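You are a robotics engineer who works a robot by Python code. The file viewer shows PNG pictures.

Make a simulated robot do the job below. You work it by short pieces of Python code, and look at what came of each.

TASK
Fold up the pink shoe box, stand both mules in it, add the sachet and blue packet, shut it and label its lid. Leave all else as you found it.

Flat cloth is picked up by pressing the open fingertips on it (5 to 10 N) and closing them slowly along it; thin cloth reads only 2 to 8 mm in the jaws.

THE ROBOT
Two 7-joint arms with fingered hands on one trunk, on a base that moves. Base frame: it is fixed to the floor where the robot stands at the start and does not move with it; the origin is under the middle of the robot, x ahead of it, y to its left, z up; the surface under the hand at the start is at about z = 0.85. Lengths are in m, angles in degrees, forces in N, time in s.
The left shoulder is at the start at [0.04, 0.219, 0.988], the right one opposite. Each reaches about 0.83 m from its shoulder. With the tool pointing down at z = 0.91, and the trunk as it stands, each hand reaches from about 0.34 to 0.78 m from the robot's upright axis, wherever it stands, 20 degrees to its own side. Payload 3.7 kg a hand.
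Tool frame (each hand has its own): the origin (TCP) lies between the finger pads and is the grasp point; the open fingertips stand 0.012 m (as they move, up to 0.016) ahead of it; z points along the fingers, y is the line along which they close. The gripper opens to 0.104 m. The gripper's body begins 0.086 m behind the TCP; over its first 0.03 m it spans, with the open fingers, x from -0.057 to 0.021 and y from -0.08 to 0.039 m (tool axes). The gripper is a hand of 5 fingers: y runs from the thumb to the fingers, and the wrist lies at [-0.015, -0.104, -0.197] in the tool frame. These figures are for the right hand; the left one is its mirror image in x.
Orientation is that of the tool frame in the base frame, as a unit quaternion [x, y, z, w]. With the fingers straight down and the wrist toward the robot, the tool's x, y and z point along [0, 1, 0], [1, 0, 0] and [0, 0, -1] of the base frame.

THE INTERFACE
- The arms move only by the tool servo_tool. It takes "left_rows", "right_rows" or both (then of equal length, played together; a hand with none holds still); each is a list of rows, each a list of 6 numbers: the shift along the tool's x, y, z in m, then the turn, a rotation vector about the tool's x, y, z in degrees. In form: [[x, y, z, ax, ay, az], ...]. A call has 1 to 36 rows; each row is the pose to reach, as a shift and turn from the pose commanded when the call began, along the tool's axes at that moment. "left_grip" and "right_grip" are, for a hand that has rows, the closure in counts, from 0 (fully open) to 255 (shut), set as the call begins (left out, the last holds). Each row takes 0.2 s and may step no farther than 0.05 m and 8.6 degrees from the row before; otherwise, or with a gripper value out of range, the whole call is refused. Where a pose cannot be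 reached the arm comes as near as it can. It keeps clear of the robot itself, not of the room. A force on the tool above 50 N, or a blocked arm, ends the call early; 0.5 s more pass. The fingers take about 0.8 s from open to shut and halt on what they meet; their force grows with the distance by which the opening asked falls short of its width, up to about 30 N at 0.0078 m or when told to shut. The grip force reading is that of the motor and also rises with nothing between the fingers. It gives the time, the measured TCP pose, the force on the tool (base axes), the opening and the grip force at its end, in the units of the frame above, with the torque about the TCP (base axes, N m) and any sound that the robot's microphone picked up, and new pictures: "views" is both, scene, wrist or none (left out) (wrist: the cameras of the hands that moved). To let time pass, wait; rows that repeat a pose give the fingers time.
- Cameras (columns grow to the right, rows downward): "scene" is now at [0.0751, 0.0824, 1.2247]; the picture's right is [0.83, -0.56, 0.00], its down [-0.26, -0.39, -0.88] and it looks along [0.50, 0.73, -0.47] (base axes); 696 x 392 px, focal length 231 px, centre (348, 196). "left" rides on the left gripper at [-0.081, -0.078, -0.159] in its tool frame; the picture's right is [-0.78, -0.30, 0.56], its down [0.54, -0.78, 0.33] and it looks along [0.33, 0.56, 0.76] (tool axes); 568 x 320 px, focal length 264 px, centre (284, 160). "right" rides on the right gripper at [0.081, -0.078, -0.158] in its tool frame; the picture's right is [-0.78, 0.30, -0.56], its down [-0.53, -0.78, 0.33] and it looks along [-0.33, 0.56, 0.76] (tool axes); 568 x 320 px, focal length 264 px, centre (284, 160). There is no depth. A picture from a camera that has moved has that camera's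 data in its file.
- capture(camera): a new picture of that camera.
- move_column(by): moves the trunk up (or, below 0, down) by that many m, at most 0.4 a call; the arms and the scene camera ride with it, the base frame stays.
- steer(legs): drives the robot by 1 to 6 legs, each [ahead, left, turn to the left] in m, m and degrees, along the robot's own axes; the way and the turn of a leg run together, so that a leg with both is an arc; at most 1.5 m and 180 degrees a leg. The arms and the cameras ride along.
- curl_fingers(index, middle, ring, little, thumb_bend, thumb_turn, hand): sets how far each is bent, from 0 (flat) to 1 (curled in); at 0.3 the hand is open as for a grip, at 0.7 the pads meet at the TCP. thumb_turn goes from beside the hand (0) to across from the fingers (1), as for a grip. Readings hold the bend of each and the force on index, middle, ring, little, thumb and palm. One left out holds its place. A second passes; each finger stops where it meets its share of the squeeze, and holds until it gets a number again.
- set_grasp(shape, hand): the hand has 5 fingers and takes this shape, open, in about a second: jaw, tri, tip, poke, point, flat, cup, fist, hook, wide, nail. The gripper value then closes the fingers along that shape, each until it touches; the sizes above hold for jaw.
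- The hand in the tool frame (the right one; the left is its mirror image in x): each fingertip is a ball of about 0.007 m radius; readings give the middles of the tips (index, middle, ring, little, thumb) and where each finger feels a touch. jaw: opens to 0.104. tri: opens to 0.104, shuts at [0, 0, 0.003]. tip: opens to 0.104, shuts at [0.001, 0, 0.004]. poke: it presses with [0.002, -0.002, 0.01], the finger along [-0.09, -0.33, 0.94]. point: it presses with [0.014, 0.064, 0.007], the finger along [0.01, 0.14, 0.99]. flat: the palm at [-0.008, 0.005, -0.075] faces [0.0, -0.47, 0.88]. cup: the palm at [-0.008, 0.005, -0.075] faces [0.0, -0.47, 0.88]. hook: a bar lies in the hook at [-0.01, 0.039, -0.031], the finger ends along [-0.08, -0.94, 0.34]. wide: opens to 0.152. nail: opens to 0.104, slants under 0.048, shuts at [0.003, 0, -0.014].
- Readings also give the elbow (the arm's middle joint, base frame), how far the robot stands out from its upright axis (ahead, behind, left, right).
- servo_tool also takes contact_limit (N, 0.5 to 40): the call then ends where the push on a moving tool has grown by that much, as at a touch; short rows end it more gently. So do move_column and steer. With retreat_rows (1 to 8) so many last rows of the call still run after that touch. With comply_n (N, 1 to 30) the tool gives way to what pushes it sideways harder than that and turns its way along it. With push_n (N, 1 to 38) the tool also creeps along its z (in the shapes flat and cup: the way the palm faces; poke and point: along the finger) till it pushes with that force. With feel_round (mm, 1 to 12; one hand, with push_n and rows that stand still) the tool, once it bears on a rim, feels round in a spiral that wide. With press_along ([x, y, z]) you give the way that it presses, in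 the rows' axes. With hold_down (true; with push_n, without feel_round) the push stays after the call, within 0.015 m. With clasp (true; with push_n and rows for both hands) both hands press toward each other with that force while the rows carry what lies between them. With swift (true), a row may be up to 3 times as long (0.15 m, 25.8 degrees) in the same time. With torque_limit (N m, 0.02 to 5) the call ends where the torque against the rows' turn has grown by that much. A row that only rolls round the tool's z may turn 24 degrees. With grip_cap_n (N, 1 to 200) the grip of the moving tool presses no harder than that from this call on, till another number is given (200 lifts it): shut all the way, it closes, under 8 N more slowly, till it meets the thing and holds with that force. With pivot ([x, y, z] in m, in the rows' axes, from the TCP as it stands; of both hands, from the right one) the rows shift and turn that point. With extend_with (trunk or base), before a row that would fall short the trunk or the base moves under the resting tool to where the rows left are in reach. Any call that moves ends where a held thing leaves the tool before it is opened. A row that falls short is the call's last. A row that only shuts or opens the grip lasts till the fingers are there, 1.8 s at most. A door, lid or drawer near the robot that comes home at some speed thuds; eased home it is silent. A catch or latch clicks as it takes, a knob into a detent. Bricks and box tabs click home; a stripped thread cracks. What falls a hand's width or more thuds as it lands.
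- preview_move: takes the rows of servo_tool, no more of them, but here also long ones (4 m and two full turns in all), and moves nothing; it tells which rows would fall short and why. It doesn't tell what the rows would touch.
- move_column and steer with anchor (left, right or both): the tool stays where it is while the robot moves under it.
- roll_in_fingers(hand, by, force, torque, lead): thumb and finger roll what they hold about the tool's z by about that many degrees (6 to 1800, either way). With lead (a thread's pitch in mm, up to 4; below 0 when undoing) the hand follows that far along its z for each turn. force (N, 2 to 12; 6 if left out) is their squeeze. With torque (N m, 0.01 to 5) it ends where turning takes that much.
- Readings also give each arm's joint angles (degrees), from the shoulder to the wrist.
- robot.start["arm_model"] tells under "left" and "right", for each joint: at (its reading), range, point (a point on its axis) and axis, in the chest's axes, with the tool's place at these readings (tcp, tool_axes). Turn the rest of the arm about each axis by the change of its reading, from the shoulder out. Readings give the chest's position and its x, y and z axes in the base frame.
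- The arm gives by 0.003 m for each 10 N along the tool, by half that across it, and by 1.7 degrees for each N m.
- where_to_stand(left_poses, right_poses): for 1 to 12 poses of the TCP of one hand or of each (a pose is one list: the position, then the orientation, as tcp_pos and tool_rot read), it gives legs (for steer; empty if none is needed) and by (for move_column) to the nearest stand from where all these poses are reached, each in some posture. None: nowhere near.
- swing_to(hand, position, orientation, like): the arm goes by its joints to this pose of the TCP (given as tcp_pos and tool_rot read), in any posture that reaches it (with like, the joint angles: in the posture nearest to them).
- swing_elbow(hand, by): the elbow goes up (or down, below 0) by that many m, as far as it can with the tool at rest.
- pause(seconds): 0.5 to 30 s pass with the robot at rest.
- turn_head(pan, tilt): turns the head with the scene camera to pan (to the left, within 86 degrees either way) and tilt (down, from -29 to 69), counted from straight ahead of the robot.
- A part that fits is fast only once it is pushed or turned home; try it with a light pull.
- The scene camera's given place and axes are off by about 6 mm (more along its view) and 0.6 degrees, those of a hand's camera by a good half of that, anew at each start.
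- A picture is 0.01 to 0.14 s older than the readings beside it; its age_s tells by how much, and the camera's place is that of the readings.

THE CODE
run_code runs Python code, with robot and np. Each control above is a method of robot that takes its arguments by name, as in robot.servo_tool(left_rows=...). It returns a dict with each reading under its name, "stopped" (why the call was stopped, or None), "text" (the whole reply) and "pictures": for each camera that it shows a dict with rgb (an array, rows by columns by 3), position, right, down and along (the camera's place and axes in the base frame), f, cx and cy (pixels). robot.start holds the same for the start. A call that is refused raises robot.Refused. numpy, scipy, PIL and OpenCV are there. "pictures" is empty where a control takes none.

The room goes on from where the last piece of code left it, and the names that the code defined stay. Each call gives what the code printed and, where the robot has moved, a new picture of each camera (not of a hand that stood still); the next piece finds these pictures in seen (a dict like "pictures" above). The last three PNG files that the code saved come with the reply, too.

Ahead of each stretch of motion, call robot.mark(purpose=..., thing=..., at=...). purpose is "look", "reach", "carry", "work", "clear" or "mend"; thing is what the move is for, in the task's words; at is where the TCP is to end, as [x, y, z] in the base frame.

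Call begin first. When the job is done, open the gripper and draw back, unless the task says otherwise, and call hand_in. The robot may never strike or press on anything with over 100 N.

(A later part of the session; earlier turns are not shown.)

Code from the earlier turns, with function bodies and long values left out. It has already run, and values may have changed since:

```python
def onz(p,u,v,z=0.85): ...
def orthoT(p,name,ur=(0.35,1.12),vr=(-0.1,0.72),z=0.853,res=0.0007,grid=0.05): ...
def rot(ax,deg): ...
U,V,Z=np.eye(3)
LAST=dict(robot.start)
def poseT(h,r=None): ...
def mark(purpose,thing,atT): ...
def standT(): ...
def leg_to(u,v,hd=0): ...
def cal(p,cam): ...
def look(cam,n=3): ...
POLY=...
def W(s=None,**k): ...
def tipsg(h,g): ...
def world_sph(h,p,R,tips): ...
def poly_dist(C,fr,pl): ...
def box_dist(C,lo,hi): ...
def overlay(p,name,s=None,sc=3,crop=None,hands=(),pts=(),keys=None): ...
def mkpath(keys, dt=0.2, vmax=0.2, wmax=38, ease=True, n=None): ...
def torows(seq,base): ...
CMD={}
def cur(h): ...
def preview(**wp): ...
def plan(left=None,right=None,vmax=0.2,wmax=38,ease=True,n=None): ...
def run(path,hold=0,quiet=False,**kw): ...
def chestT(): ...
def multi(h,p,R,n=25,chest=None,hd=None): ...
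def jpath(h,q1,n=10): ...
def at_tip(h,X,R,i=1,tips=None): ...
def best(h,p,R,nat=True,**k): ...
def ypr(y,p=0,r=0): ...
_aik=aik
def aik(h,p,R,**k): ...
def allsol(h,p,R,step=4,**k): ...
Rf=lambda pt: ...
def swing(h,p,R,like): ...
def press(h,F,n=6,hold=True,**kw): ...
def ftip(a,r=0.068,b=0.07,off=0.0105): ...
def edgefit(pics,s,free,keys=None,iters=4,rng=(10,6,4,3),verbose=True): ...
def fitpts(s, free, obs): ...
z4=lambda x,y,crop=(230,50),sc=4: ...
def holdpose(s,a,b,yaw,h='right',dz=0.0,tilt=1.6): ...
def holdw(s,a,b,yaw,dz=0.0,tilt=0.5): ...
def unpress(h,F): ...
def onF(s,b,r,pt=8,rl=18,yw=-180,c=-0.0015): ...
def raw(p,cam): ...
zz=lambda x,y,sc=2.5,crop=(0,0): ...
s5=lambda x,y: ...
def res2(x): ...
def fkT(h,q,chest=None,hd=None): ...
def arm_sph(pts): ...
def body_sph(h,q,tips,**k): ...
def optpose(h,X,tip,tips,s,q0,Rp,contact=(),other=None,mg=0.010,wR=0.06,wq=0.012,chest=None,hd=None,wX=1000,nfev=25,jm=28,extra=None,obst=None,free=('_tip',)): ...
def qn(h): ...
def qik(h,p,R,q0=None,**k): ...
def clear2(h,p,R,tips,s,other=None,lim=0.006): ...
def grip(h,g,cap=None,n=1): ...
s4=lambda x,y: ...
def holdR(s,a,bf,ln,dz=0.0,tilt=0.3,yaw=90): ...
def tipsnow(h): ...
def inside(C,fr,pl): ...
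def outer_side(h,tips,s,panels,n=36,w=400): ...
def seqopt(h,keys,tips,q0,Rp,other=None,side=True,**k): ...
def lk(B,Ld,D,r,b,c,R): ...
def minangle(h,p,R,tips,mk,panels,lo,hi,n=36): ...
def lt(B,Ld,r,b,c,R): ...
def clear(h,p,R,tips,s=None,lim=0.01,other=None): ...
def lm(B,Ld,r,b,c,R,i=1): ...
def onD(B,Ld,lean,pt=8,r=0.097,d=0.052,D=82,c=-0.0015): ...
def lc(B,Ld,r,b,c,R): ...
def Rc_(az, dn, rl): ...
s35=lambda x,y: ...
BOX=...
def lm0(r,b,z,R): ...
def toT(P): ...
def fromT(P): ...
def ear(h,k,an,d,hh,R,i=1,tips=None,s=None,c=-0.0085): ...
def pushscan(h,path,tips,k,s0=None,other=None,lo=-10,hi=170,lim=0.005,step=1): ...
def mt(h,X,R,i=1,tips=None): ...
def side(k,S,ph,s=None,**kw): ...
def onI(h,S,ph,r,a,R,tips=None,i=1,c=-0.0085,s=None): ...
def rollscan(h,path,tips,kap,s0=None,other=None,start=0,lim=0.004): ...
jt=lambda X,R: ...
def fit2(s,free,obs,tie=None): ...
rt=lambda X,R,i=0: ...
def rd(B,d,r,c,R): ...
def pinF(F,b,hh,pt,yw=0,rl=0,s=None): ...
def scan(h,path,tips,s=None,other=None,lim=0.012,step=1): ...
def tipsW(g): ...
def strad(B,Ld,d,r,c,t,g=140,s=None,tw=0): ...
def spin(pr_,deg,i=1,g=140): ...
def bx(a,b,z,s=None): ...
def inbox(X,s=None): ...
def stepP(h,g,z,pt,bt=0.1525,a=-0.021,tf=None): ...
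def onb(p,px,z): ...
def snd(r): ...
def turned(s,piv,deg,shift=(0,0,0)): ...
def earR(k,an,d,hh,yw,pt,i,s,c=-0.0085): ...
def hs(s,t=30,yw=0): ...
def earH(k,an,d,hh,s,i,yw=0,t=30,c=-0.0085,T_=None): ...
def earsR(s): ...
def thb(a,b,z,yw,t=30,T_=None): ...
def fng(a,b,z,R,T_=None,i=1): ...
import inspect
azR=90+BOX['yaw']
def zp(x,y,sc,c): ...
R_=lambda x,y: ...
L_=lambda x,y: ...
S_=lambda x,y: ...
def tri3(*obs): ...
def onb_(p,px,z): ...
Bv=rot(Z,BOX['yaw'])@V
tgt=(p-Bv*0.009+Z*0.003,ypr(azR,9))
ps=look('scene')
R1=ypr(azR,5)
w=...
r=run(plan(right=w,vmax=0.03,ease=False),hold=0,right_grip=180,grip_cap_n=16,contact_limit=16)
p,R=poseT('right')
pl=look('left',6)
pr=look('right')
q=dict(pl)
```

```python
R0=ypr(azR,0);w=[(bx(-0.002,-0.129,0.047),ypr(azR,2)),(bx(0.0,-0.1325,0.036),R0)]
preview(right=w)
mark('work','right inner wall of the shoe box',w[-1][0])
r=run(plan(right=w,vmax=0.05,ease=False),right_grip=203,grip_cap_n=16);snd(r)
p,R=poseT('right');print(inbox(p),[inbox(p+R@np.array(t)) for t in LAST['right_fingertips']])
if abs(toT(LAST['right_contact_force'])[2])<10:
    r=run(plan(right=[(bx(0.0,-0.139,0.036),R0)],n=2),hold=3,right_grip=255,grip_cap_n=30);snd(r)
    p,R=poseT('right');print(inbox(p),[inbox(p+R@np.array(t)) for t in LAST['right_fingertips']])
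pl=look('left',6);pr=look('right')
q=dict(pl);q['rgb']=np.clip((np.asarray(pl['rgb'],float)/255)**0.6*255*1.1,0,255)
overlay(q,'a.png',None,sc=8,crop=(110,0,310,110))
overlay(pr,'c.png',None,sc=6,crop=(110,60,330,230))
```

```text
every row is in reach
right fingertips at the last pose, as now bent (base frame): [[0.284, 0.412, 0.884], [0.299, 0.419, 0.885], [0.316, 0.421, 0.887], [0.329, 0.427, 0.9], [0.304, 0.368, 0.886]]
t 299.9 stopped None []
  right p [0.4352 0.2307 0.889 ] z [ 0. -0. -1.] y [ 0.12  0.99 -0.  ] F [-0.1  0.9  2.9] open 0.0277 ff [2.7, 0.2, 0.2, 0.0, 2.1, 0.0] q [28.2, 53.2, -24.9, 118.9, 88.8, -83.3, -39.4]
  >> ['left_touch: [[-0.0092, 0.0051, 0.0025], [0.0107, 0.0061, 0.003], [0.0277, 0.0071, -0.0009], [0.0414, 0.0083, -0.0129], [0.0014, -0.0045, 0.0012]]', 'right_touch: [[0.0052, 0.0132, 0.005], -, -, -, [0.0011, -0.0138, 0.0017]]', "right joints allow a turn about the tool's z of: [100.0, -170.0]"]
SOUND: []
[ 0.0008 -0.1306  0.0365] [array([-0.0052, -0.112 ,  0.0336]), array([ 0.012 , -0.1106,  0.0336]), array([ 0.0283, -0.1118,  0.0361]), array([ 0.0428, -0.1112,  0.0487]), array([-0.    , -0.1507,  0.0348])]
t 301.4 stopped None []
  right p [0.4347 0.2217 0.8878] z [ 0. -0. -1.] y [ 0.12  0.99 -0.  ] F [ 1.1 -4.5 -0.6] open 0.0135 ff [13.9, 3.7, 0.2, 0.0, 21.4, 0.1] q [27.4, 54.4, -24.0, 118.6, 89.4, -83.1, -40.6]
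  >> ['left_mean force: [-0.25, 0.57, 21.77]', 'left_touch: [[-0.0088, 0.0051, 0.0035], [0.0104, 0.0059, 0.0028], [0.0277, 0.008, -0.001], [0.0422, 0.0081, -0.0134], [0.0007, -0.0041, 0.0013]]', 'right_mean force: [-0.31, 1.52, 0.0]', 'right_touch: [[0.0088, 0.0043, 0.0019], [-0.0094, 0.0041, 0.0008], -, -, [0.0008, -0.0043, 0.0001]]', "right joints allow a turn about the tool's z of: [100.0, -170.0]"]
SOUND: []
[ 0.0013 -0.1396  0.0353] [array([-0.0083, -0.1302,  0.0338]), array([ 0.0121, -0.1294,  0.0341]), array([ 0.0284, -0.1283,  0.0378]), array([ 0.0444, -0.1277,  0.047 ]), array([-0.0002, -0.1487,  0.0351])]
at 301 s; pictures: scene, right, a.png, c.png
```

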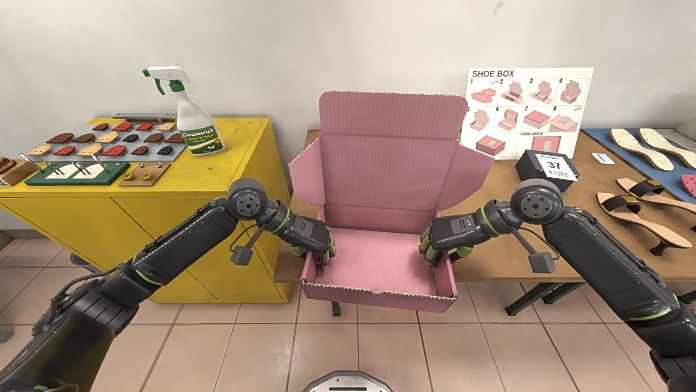

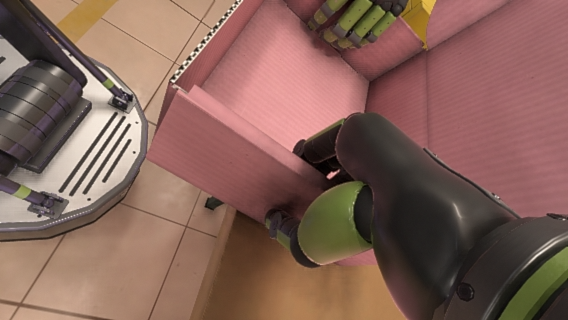

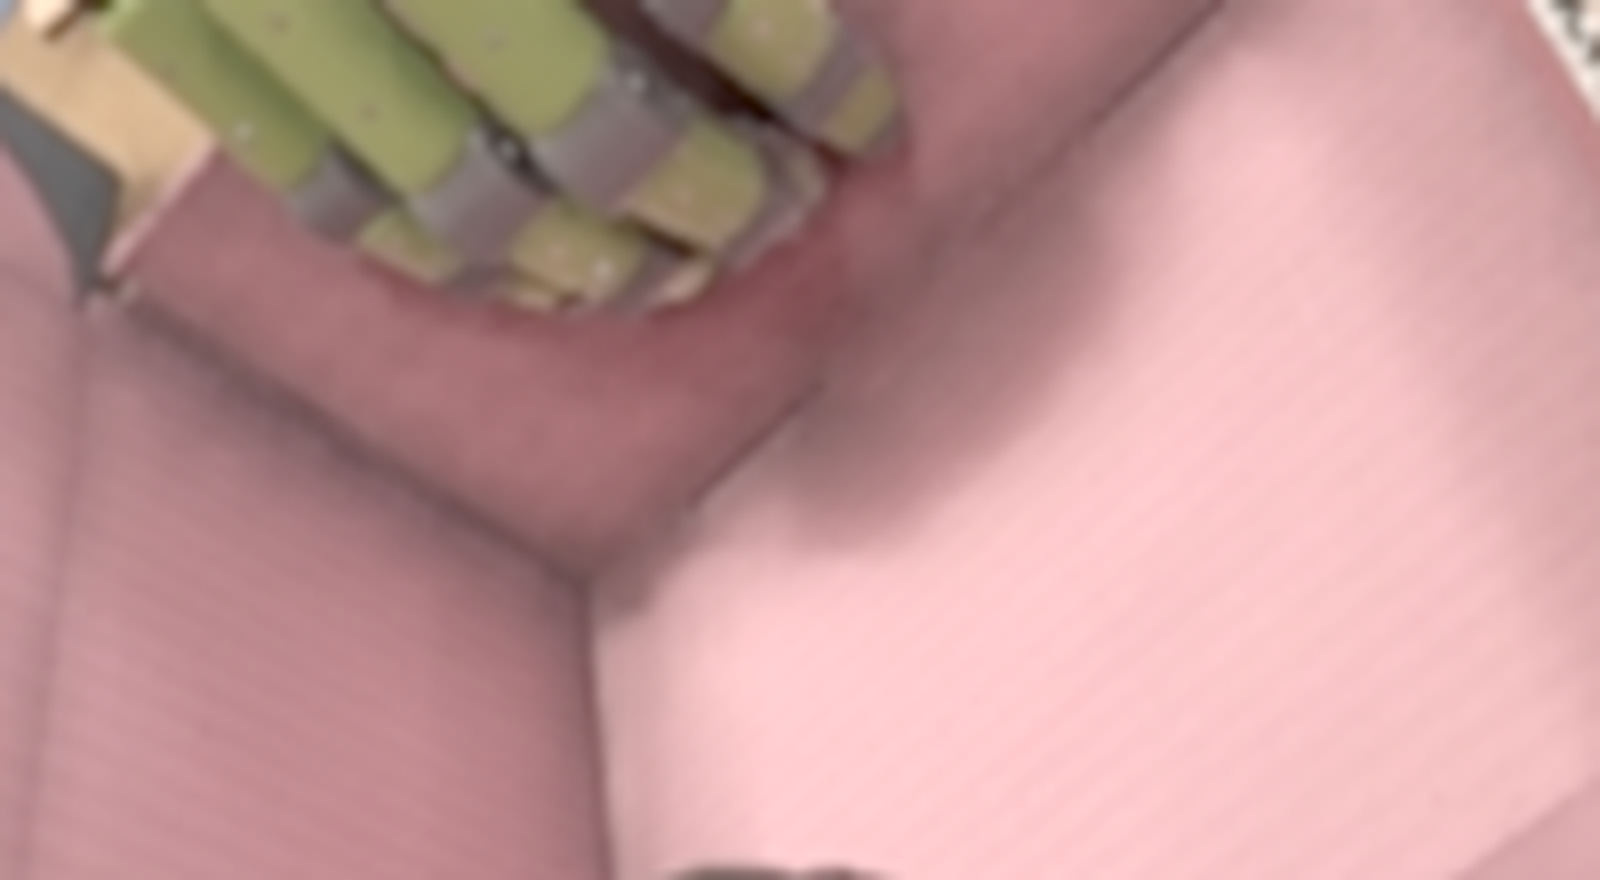

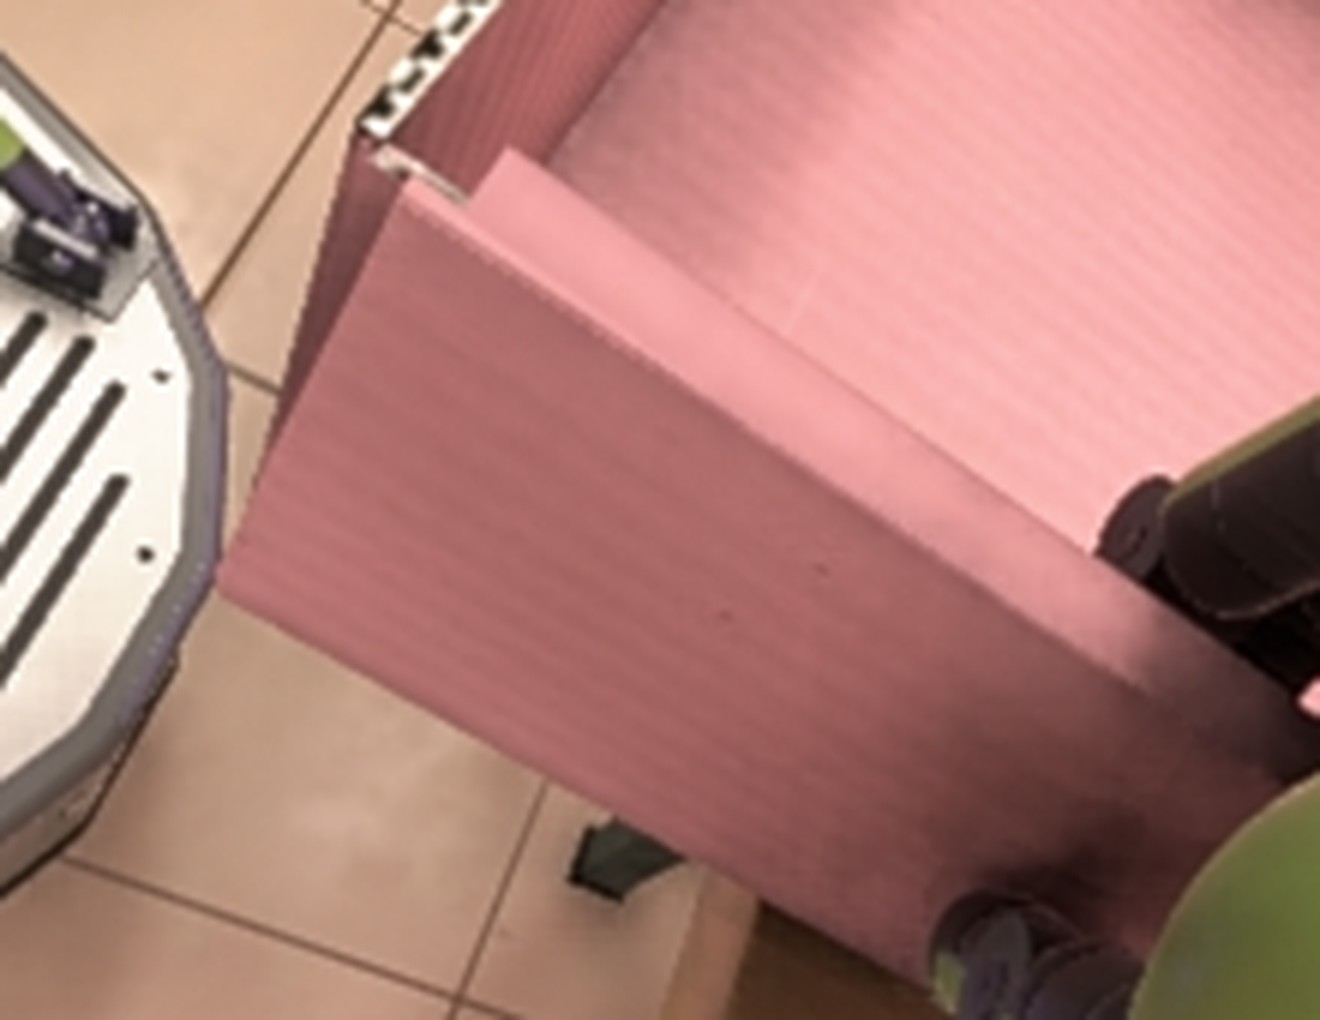

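```python
mark('work','right inner wall of the shoe box',bx(0,-0.139,0.02))
CMD['right']=(bx(0.001,-0.139,0.0353),R0)
r=run({'right':[cur('right')]*8},push_n=24,right_grip=255,grip_cap_n=16);snd(r);print(r['text'][-600:])
p,R=poseT('right');print(inbox(p),[inbox(p+R@np.array(t)) for t in LAST['right_fingertips']])
pl=look('left',6);pr=look('right')
q=dict(pl);q['rgb']=np.clip((np.asarray(pl['rgb'],float)/255)**0.6*255*1.1,0,255)
overlay(q,'a.png',None,sc=8,crop=(110,0,310,110))
overlay(pr,'c.png',None,sc=6,crop=(110,40,330,210))
```

```text
[right off target by 0.0180 m, 0.6 deg]
t 303.3 stopped None [('heard', 'click, click')]
  right p [0.435  0.223  0.8698] z [ 0.01 -0.   -1.  ] y [ 0.12  0.99 -0.  ] F [-1.9 -3.8 12.2] open 0.0116 ff [7.0, 2.3, 0.6, 0.9, 14.5, 0.1] q [25.0, 54.1, -24.7, 117.8, 87.7, -80.9, -42.7]
  >> ['left_mean force: [0.94, 1.47, 20.66]', 'left_touch: [[-0.0094, 0.0048, 0.0028], [0.0109, 0.0064, 0.003], [0.0279, 0.0075, -0.001], [0.0416, 0.008, -0.0134], [0.0009, -0.0034, 0.0006]]', 'right_mean force: [0.36, -3.69, 11.84]', 'right_touch: [[0.0052, 0.0046, 0.0028], [-0.0099, 0.0049, 0.0021], [-0.0275, 0.0043, -0.0003], [-0.042, 0.0036, -0.0117], [-0.0006, -0.0056, 0.0009]]', "right joints allow a turn about the tool's z of: [100.0, -170.0]", 'heard: click, click']
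SOUND: ['heard: click, click']
 0.0028], [-0.0099, 0.0049, 0.0021], [-0.0275, 0.0043, -0.0003], [-0.042, 0.0036, -0.0117], [-0.0006, -0.0056, 0.0009]]
right_joint angles: [25.0, 54.1, -24.7, 117.8, 87.7, -80.9, -42.7]
right_elbow: [0.2071, 0.0478, 0.9844]
right joints allow a turn about the tool's z of: [100.0, -170.0]
trunk travel left (down, up): [-0.387, 0.084]
robot x, y, heading: [-0.1189, 0.4192, 24.8]
stands out: [0.448, 0.353, 0.478, 0.552]
chest position: [-0.118, 0.4158, 1.149]
chest axes: [[0.9077, 0.4196, 0.0011], [-0.4196, 0.9077, 0.0008], [-0.0007, -0.0012, 1.0]]
head pan, tilt: [0.0, 44.9]
heard: click, click
[ 0.0015 -0.1383  0.0173] [array([-0.0041, -0.1304,  0.014 ]), array([ 0.0123, -0.1288,  0.0152]), array([ 0.0288, -0.1285,  0.017 ]), array([ 0.0437, -0.1291,  0.0297]), array([ 0.0018, -0.149 ,  0.0164])]
at 303 s; pictures: scene, right, a.png, c.png
```

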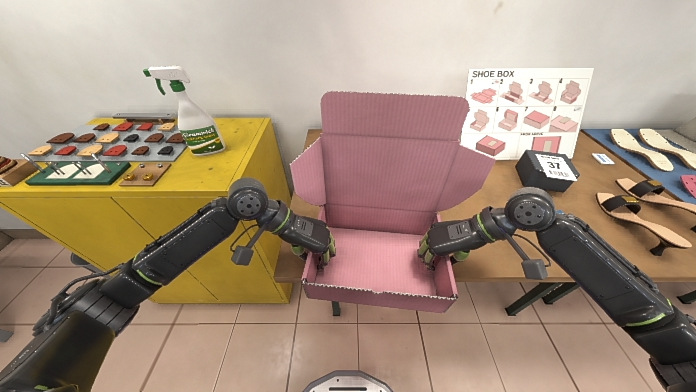

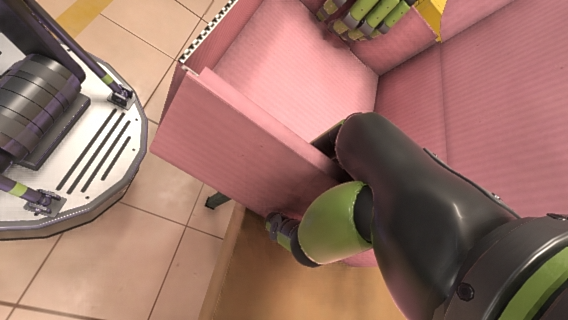

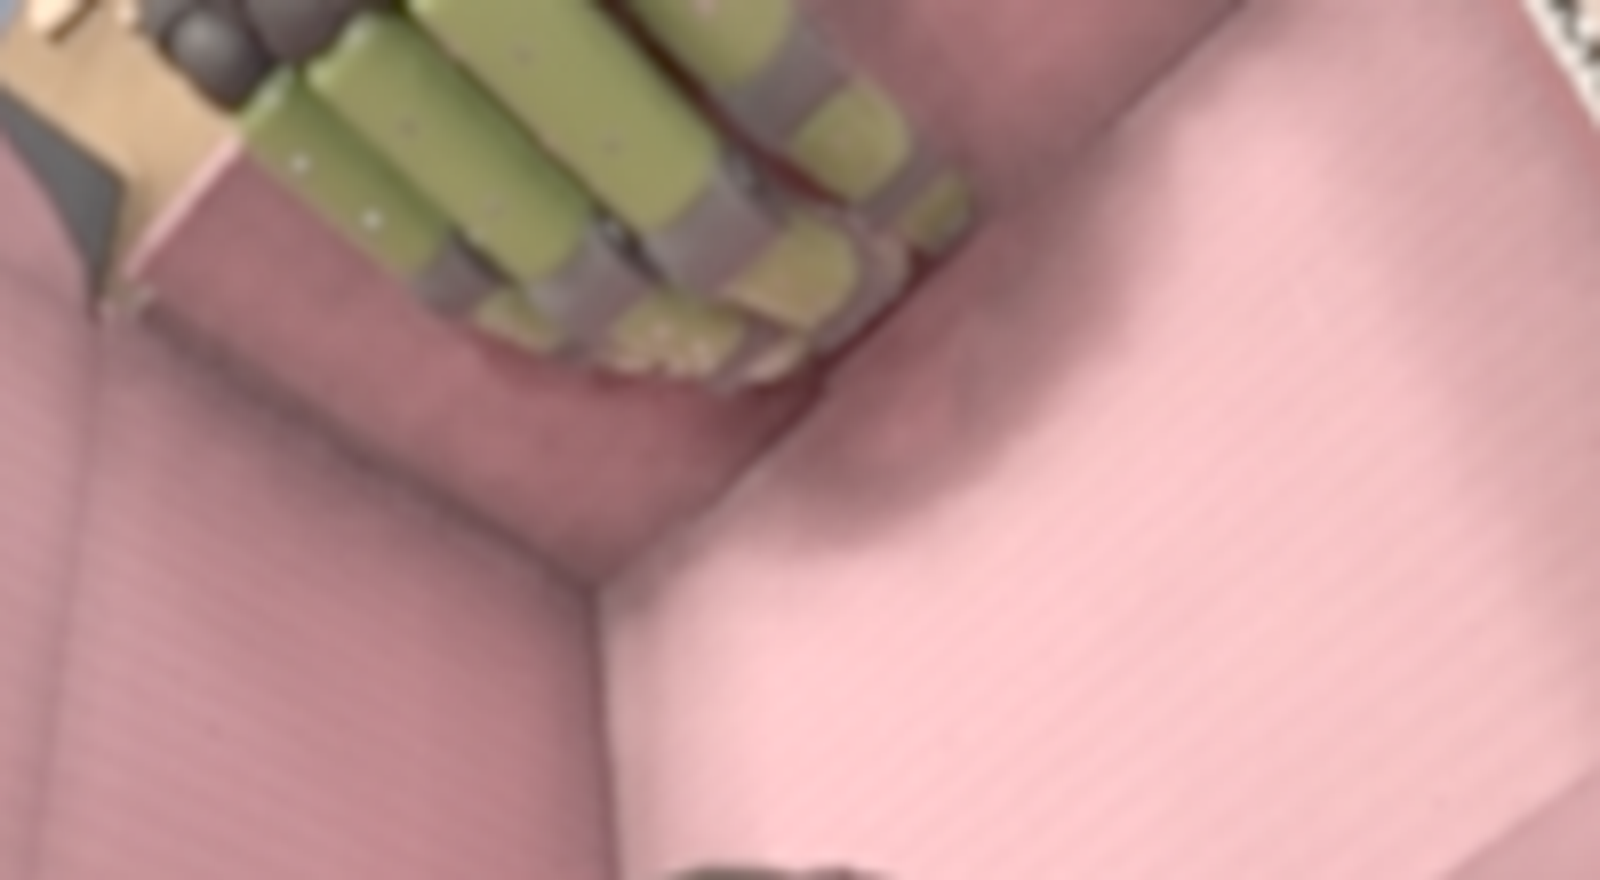

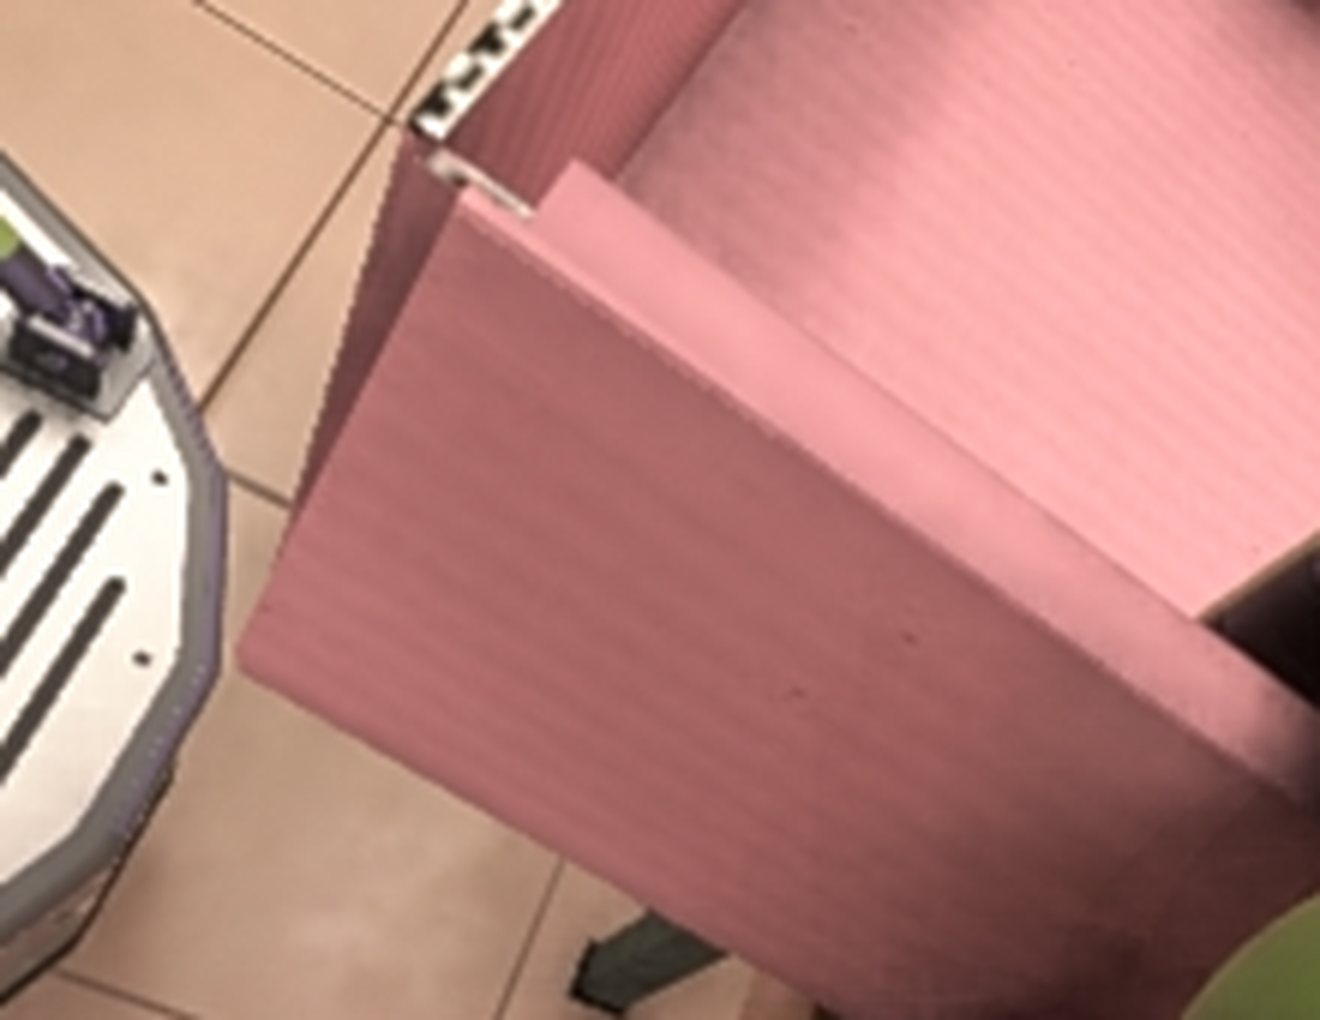

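```python
BOX=W(BOX,SR=90,TR=90,IR=90,FR=90,BR=90,F=86,B=86)
ps=look('scene',8)
overlay(ps,'a.png',None,sc=7,crop=(500,130,696,290))
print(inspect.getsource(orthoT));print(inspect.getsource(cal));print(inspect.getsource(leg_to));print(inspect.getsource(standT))
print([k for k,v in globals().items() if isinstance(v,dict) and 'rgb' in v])
for k,v in list(globals().items()):
    if isinstance(v,dict) and 'rgb' in v and np.asarray(v['rgb']).shape[1]>600: print(k,toT(np.array(v['position'])).round(3),toT(np.array(v['along'])).round(2))
```

```text
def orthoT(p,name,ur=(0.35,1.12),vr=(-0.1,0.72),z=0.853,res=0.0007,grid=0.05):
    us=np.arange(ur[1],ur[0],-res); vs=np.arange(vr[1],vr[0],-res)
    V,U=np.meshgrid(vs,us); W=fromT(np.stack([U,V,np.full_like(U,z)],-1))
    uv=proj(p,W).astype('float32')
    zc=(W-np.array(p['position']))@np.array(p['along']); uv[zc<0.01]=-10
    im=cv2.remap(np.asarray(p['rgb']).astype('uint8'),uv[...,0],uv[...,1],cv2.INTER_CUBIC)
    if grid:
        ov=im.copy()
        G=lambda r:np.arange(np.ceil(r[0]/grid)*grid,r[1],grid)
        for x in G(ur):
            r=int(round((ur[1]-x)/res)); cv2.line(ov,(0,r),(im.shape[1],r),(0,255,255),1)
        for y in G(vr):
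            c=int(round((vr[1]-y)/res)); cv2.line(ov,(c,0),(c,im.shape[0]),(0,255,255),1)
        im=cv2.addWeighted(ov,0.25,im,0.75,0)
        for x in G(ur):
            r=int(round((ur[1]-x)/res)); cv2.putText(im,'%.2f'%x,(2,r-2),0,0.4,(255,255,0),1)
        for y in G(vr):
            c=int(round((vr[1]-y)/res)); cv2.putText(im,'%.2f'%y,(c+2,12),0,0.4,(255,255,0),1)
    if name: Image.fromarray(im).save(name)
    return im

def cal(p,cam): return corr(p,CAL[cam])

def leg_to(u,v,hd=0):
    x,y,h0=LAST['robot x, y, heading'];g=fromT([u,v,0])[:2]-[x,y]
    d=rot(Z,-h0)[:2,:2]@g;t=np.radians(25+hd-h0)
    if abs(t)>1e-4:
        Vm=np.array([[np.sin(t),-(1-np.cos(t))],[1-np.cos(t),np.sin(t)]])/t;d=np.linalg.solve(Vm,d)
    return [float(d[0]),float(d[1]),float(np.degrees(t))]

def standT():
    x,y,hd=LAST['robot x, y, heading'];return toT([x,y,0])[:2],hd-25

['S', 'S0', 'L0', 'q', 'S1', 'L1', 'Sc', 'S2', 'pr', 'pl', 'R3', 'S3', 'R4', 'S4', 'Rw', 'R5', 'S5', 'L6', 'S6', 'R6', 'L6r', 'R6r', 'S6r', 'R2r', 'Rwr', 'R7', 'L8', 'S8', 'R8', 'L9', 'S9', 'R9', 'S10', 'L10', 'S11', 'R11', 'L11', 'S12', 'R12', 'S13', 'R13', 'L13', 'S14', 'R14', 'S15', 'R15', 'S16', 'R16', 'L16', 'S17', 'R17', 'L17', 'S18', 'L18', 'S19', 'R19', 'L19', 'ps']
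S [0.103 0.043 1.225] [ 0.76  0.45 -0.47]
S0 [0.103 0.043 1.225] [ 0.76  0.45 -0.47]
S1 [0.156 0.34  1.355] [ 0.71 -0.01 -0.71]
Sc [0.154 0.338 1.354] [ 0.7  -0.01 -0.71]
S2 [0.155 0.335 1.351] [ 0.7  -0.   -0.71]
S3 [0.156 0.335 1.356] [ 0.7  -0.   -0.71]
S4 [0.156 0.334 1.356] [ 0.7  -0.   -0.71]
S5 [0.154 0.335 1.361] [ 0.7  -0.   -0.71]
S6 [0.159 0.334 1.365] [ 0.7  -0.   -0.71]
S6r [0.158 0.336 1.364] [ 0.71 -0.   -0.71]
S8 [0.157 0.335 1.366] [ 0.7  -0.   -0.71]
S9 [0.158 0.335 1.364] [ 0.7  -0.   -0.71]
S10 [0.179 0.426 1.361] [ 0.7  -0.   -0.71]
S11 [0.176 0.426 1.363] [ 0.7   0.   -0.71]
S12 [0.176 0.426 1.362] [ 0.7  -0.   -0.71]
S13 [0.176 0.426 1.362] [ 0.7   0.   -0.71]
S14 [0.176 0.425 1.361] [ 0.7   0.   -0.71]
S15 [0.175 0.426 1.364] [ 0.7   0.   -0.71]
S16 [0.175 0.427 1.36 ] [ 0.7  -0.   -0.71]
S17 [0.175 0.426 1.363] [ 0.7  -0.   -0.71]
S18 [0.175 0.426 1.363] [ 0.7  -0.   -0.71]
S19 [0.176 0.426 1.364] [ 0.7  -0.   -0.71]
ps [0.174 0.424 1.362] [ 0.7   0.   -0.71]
at 303 s; pictures: a.png
```

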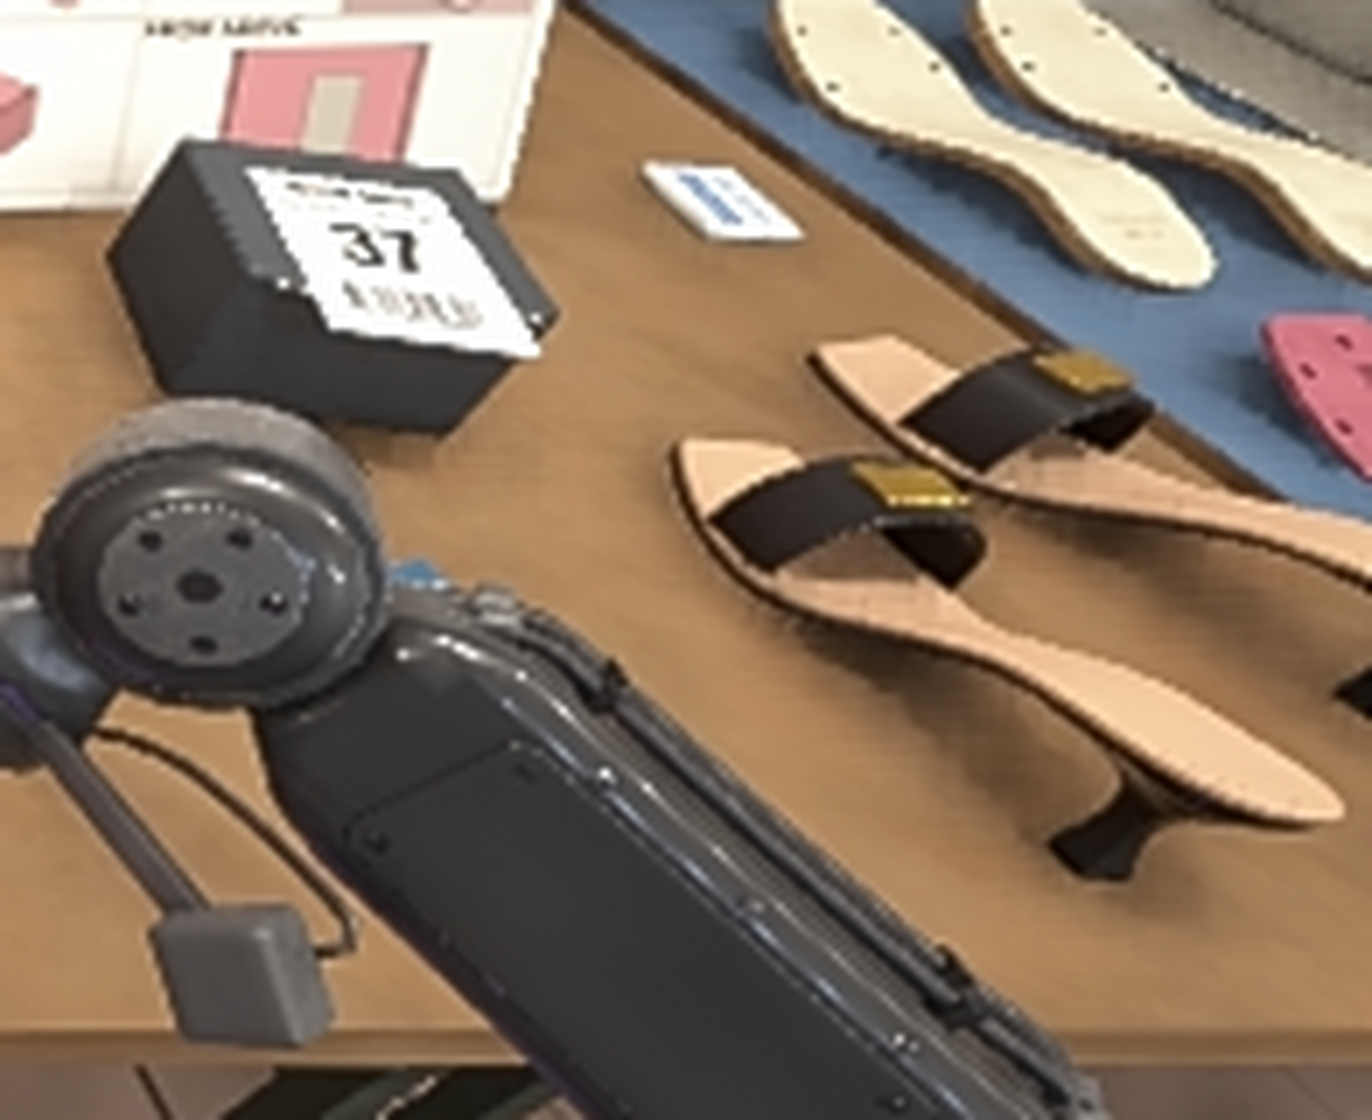

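```python
print({k:POLY[k] for k in POLY if k in('DL','DR','Tuck','Lid','B')})
Z7=lambda x,y:zp(x,y,7,(500,130))
def onT(p,px,z): return toT(onz(p,px[0],px[1],z))
for n,(px,z) in dict(heel1=(Z7(1095,865),0.85),toe1=(Z7(725,440),0.86),back1=(Z7(1345,812),0.905),toe2=(Z7(850,343),0.86),heel2=(Z7(1375,700),0.85),sachet=(Z7(722,200),0.853)).items(): print(n,onT(ps,px,z))
for n,px in dict(legL=(336,315),legR1=(512,314),legR2=(549,303),basefront=(336,372)).items(): print(n,onT(ps,px,0.0),onT(ps,px,0.25))
```

```text
{'B': [(0, -0.139), (0.088, -0.139), (0.088, 0.139), (0, 0.139)], 'Lid': [(0, -0.1315), (0.187, -0.1315), (0.187, 0.1315), (0, 0.1315)], 'Tuck': [(0, -0.127), (0.065, -0.127), (0.076, -0.122), (0.081, -0.111), (0.081, 0.111), (0.076, 0.122), (0.065, 0.127), (0, 0.127)], 'DL': [(0, 0.002), (0.018, 0.005), (0.04, 0.02), (0.06, 0.045), (0.08, 0.081), (0.08, 0.154), (0, 0.182)], 'DR': [(0, 0.002), (0.018, 0.005), (0.04, 0.02), (0.06, 0.045), (0.08, 0.081), (0.08, 0.154), (0, 0.182)]}
heel1 [ 0.476  -0.3437  0.85  ]
toe1 [ 0.682  -0.3644  0.86  ]
back1 [ 0.4628 -0.3609  0.905 ]
toe2 [ 0.7465 -0.4733  0.86  ]
heel2 [ 0.5476 -0.5194  0.85  ]
sachet [ 0.8685 -0.5135  0.853 ]
legL [0.5996 0.4935 0.    ] [0.5216 0.4808 0.25  ]
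legR1 [ 0.6021 -0.4752  0.    ] [ 0.5236 -0.3101  0.25  ]
legR2 [ 0.6598 -0.7141  0.    ] [ 0.5707 -0.5052  0.25  ]
basefront [0.3484 0.4848 0.    ] [0.3164 0.4737 0.25  ]
at 303 s; pictures: none, as the robot has not moved
```

```python
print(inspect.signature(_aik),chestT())
def marg(h,p,R,st,hd=0,cz=1.15): return best(h,np.array(p,float),R,chest=[st[0],st[1],cz],hd=hd)[0]
g1=(0.565,-0.353,0.885);g2=(0.635,-0.499,0.885)
for su in (0.10,0.15):
  for sv in (-0.10,-0.18,-0.26,-0.34):
    st=(su,sv);o=[]
    for h,sg in(('right',1),('left',-1)):
        o.append((h[0],[marg(h,g1,ypr(90*sg-6),st),marg(h,g2,ypr(90*sg+13),st)],[marg(h,(u,0.09,z),ypr(0),st) for u in(0.5,0.585) for z in (0.89,1.0)]))
    print(st,o,'sach',[marg('right',(0.868,-0.513,0.855),ypr(y,p),st) for y,p in((0,0),(0,20),(0,35))],'drop',[marg('right',(0.53,0.0,0.89),ypr(y,p),st) for y,p in((45,0),(90,0))])
```

```text
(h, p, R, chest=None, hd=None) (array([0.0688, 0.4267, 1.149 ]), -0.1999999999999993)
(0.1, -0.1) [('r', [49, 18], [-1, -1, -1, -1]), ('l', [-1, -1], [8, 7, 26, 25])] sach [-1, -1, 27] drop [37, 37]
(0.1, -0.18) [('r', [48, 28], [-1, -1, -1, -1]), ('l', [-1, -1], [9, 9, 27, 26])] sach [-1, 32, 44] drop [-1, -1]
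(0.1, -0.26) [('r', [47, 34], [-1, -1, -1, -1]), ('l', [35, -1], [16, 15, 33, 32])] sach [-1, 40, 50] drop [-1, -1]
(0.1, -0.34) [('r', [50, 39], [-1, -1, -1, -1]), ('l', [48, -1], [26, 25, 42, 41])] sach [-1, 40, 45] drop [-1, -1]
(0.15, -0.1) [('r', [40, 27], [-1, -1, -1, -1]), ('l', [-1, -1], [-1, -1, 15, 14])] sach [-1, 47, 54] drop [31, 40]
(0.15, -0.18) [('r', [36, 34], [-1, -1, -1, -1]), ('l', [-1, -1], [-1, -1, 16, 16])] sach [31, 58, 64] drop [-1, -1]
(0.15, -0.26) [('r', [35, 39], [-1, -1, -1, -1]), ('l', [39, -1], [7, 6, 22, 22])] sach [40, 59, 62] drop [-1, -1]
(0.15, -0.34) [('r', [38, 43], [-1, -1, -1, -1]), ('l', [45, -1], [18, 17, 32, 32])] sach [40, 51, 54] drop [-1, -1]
at 303 s; pictures: none, as the robot has not moved
```

```python
for hd in (0,-10):
 for su in (0.08,0.13):
  for sv in (-0.34,-0.38,-0.42,-0.46):
    st=(su,sv);h='left'
    print(hd,st,[marg(h,g1,ypr(-96),st,hd),marg(h,g2,ypr(-77),st,hd),marg(h,np.array(g2)+[0,0,0.1],ypr(-77),st,hd),marg(h,g2,ypr(-77,-10),st,hd)],[marg(h,(u,0.09,z),ypr(0),st,hd) for u in(0.5,0.585) for z in (0.89,1.0)],'sach',[marg('right',(0.868,-0.513,0.855),ypr(y,p),st,hd) for y,p in((0,0),(15,0),(0,20))],'pack',[marg('left',(0.59,-0.165,0.855),ypr(y),st,hd) for y in(0,-45,-90)])
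```

```text
0 (0.08, -0.34) [46, -1, -1, -1] [29, 29, 46, 46] sach [-1, -1, 26] pack [33, 44, 49]
0 (0.08, -0.38) [52, -1, -1, -1] [36, 35, 52, 52] sach [-1, -1, -1] pack [33, 45, 46]
0 (0.08, -0.42) [52, 32, 32, -1] [43, 42, 60, 53] sach [-1, -1, -1] pack [34, 48, 44]
0 (0.08, -0.46) [49, 38, 39, 32] [51, 50, 68, 52] sach [-1, -1, -1] pack [36, 51, 41]
0 (0.13, -0.34) [50, -1, -1, -1] [21, 20, 36, 35] sach [24, -1, 47] pack [22, 32, 51]
0 (0.13, -0.38) [47, 31, 31, -1] [28, 27, 42, 41] sach [-1, -1, 42] pack [22, 33, 49]
0 (0.13, -0.42) [46, 38, 38, 31] [35, 32, 49, 49] sach [-1, -1, 37] pack [23, 36, 47]
0 (0.13, -0.46) [45, 44, 45, 38] [42, 36, 57, 55] sach [-1, -1, -1] pack [25, 39, 45]
-10 (0.08, -0.34) [53, 34, 35, -1] [25, 24, 40, 39] sach [-1, -1, -1] pack [25, 35, 52]
-10 (0.08, -0.38) [50, 41, 42, 34] [31, 31, 46, 46] sach [-1, -1, -1] pack [25, 37, 47]
-10 (0.08, -0.42) [49, 48, 49, 42] [38, 38, 50, 50] sach [-1, -1, -1] pack [26, 40, 45]
-10 (0.08, -0.46) [48, 54, 55, 48] [38, 41, 51, 50] sach [-1, -1, -1] pack [28, 43, 43]
-10 (0.13, -0.34) [40, 39, 39, 32] [17, 17, 31, 30] sach [-1, -1, -1] pack [14, 24, 42]
-10 (0.13, -0.38) [38, 46, 46, 39] [24, 24, 37, 33] sach [-1, -1, -1] pack [14, 26, 45]
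-10 (0.13, -0.42) [36, 52, 53, 46] [32, 32, 40, 38] sach [-1, -1, -1] pack [16, 29, 48]
-10 (0.13, -0.46) [36, 51, 49, 53] [37, 38, 43, 43] sach [-1, -1, -1] pack [18, 33, 46]
at 303 s; pictures: none, as the robot has not moved
```

```python
unpress('left',21);unpress('right',12)
B0=dict(BOX);B1=W(BOX,u=0.555,v=0.10,yaw=0.0)
def carry(h,Ba,Bb,dz=0,pose=None):
    p,R=pose or poseT(h);Q=rot(Z,Bb['yaw']-Ba['yaw']);return (Q@(p-[Ba['u'],Ba['v'],0])+[Bb['u'],Bb['v'],dz],Q@R)
Bm=W(BOX,u=0.505,v=0.30,yaw=-4.0)
wl=[carry('left',B0,B0,0.002),carry('left',B0,Bm,0.003),carry('left',B0,B1,0.002)]
wr=[carry('right',B0,B0,0.002),carry('right',B0,Bm,0.003),carry('right',B0,B1,0.002)]
preview(left=wl,right=wr)
for h,w in(('left',wl),('right',wr)): print(h,w[-1][0],qik(h,*w[-1]))
```

```text
every row is in reach
left fingertips at the last pose, as now bent (base frame): [[0.379, 0.433, 0.857], [0.398, 0.442, 0.857], [0.414, 0.449, 0.861], [0.427, 0.454, 0.873], [0.38, 0.454, 0.859]]
right fingertips at the last pose, as now bent (base frame): [[0.51, 0.205, 0.865], [0.524, 0.212, 0.866], [0.539, 0.221, 0.868], [0.553, 0.226, 0.88], [0.525, 0.191, 0.867]]
left [0.5353 0.2412 0.8656] [ 64.7831  -4.5766 -67.7806  66.2824  72.151  -65.7068 -25.9588]
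right [ 0.5565 -0.0383  0.8718] [  65.1304   53.6528  -52.641    42.1509  103.8196  -99.451  -103.5388]
at 303 s; pictures: scene
```

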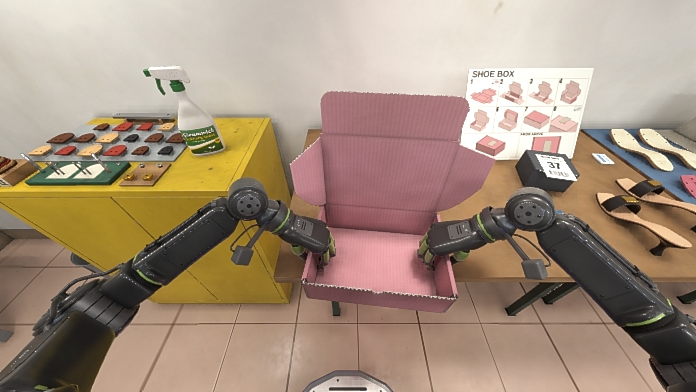

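```python
B1=W(BOX,u=0.552,v=0.11,yaw=0.0)
wl=[carry('left',B0,B0,0.002),carry('left',B0,Bm,0.003),carry('left',B0,B1,0.002)]
wr=[carry('right',B0,B0,0.002),carry('right',B0,Bm,0.003),carry('right',B0,B1,0.002)]
mark('carry','pink shoe box',wr[-1][0])
r=run(plan(left=wl,right=wr,vmax=[0.03,0.13,0.16]),left_grip=255,right_grip=255,grip_cap_n=22);snd(r)
BOX=dict(B1)
ps=look('scene')
overlay(ps,'a.png',BOX,sc=3,crop=(300,60,696,330))
```

```text
t 306.1 stopped None []
  left p [0.5329 0.2522 0.8644] z [-0. -0. -1.] y [ 0.05 -1.    0.  ] F [0.1 2.7 8.6] open 0.0085 ff [16.7, 3.9, 1.6, 0.1, 20.0, 0.5] q [62.1, -3.9, -64.3, 68.8, 69.2, -68.9, -26.0]
  right p [ 0.5537 -0.0272  0.8691] z [-0.  0. -1.] y [-0.  1.  0.] F [-0.6  2.2  4.8] open 0.0092 ff [9.8, 6.0, 1.2, 1.7, 17.4, 0.0] q [56.0, 49.7, -29.3, 46.0, 88.4, -106.2, -100.4]
  >> ['left_touch: [[-0.0076, 0.006, 0.0064], [0.0103, 0.0054, 0.0033], [0.0266, 0.006, 0.0001], -, [0.0002, -0.0045, 0.0018]]', 'right_touch: [[0.0054, 0.0048, 0.0031], [-0.0108, 0.0039, 0.0017], [-0.0271, 0.0043, -0.0009], [-0.0414, 0.0056, -0.0128], [0.0, -0.0054, 0.0006]]', "left joints allow a turn about the tool's z of: [40.0, -90.0]", "right joints allow a turn about the tool's z of: [260.0, -30.0]"]
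SOUND: []
at 306 s; pictures: scene, right, left, a.png
```

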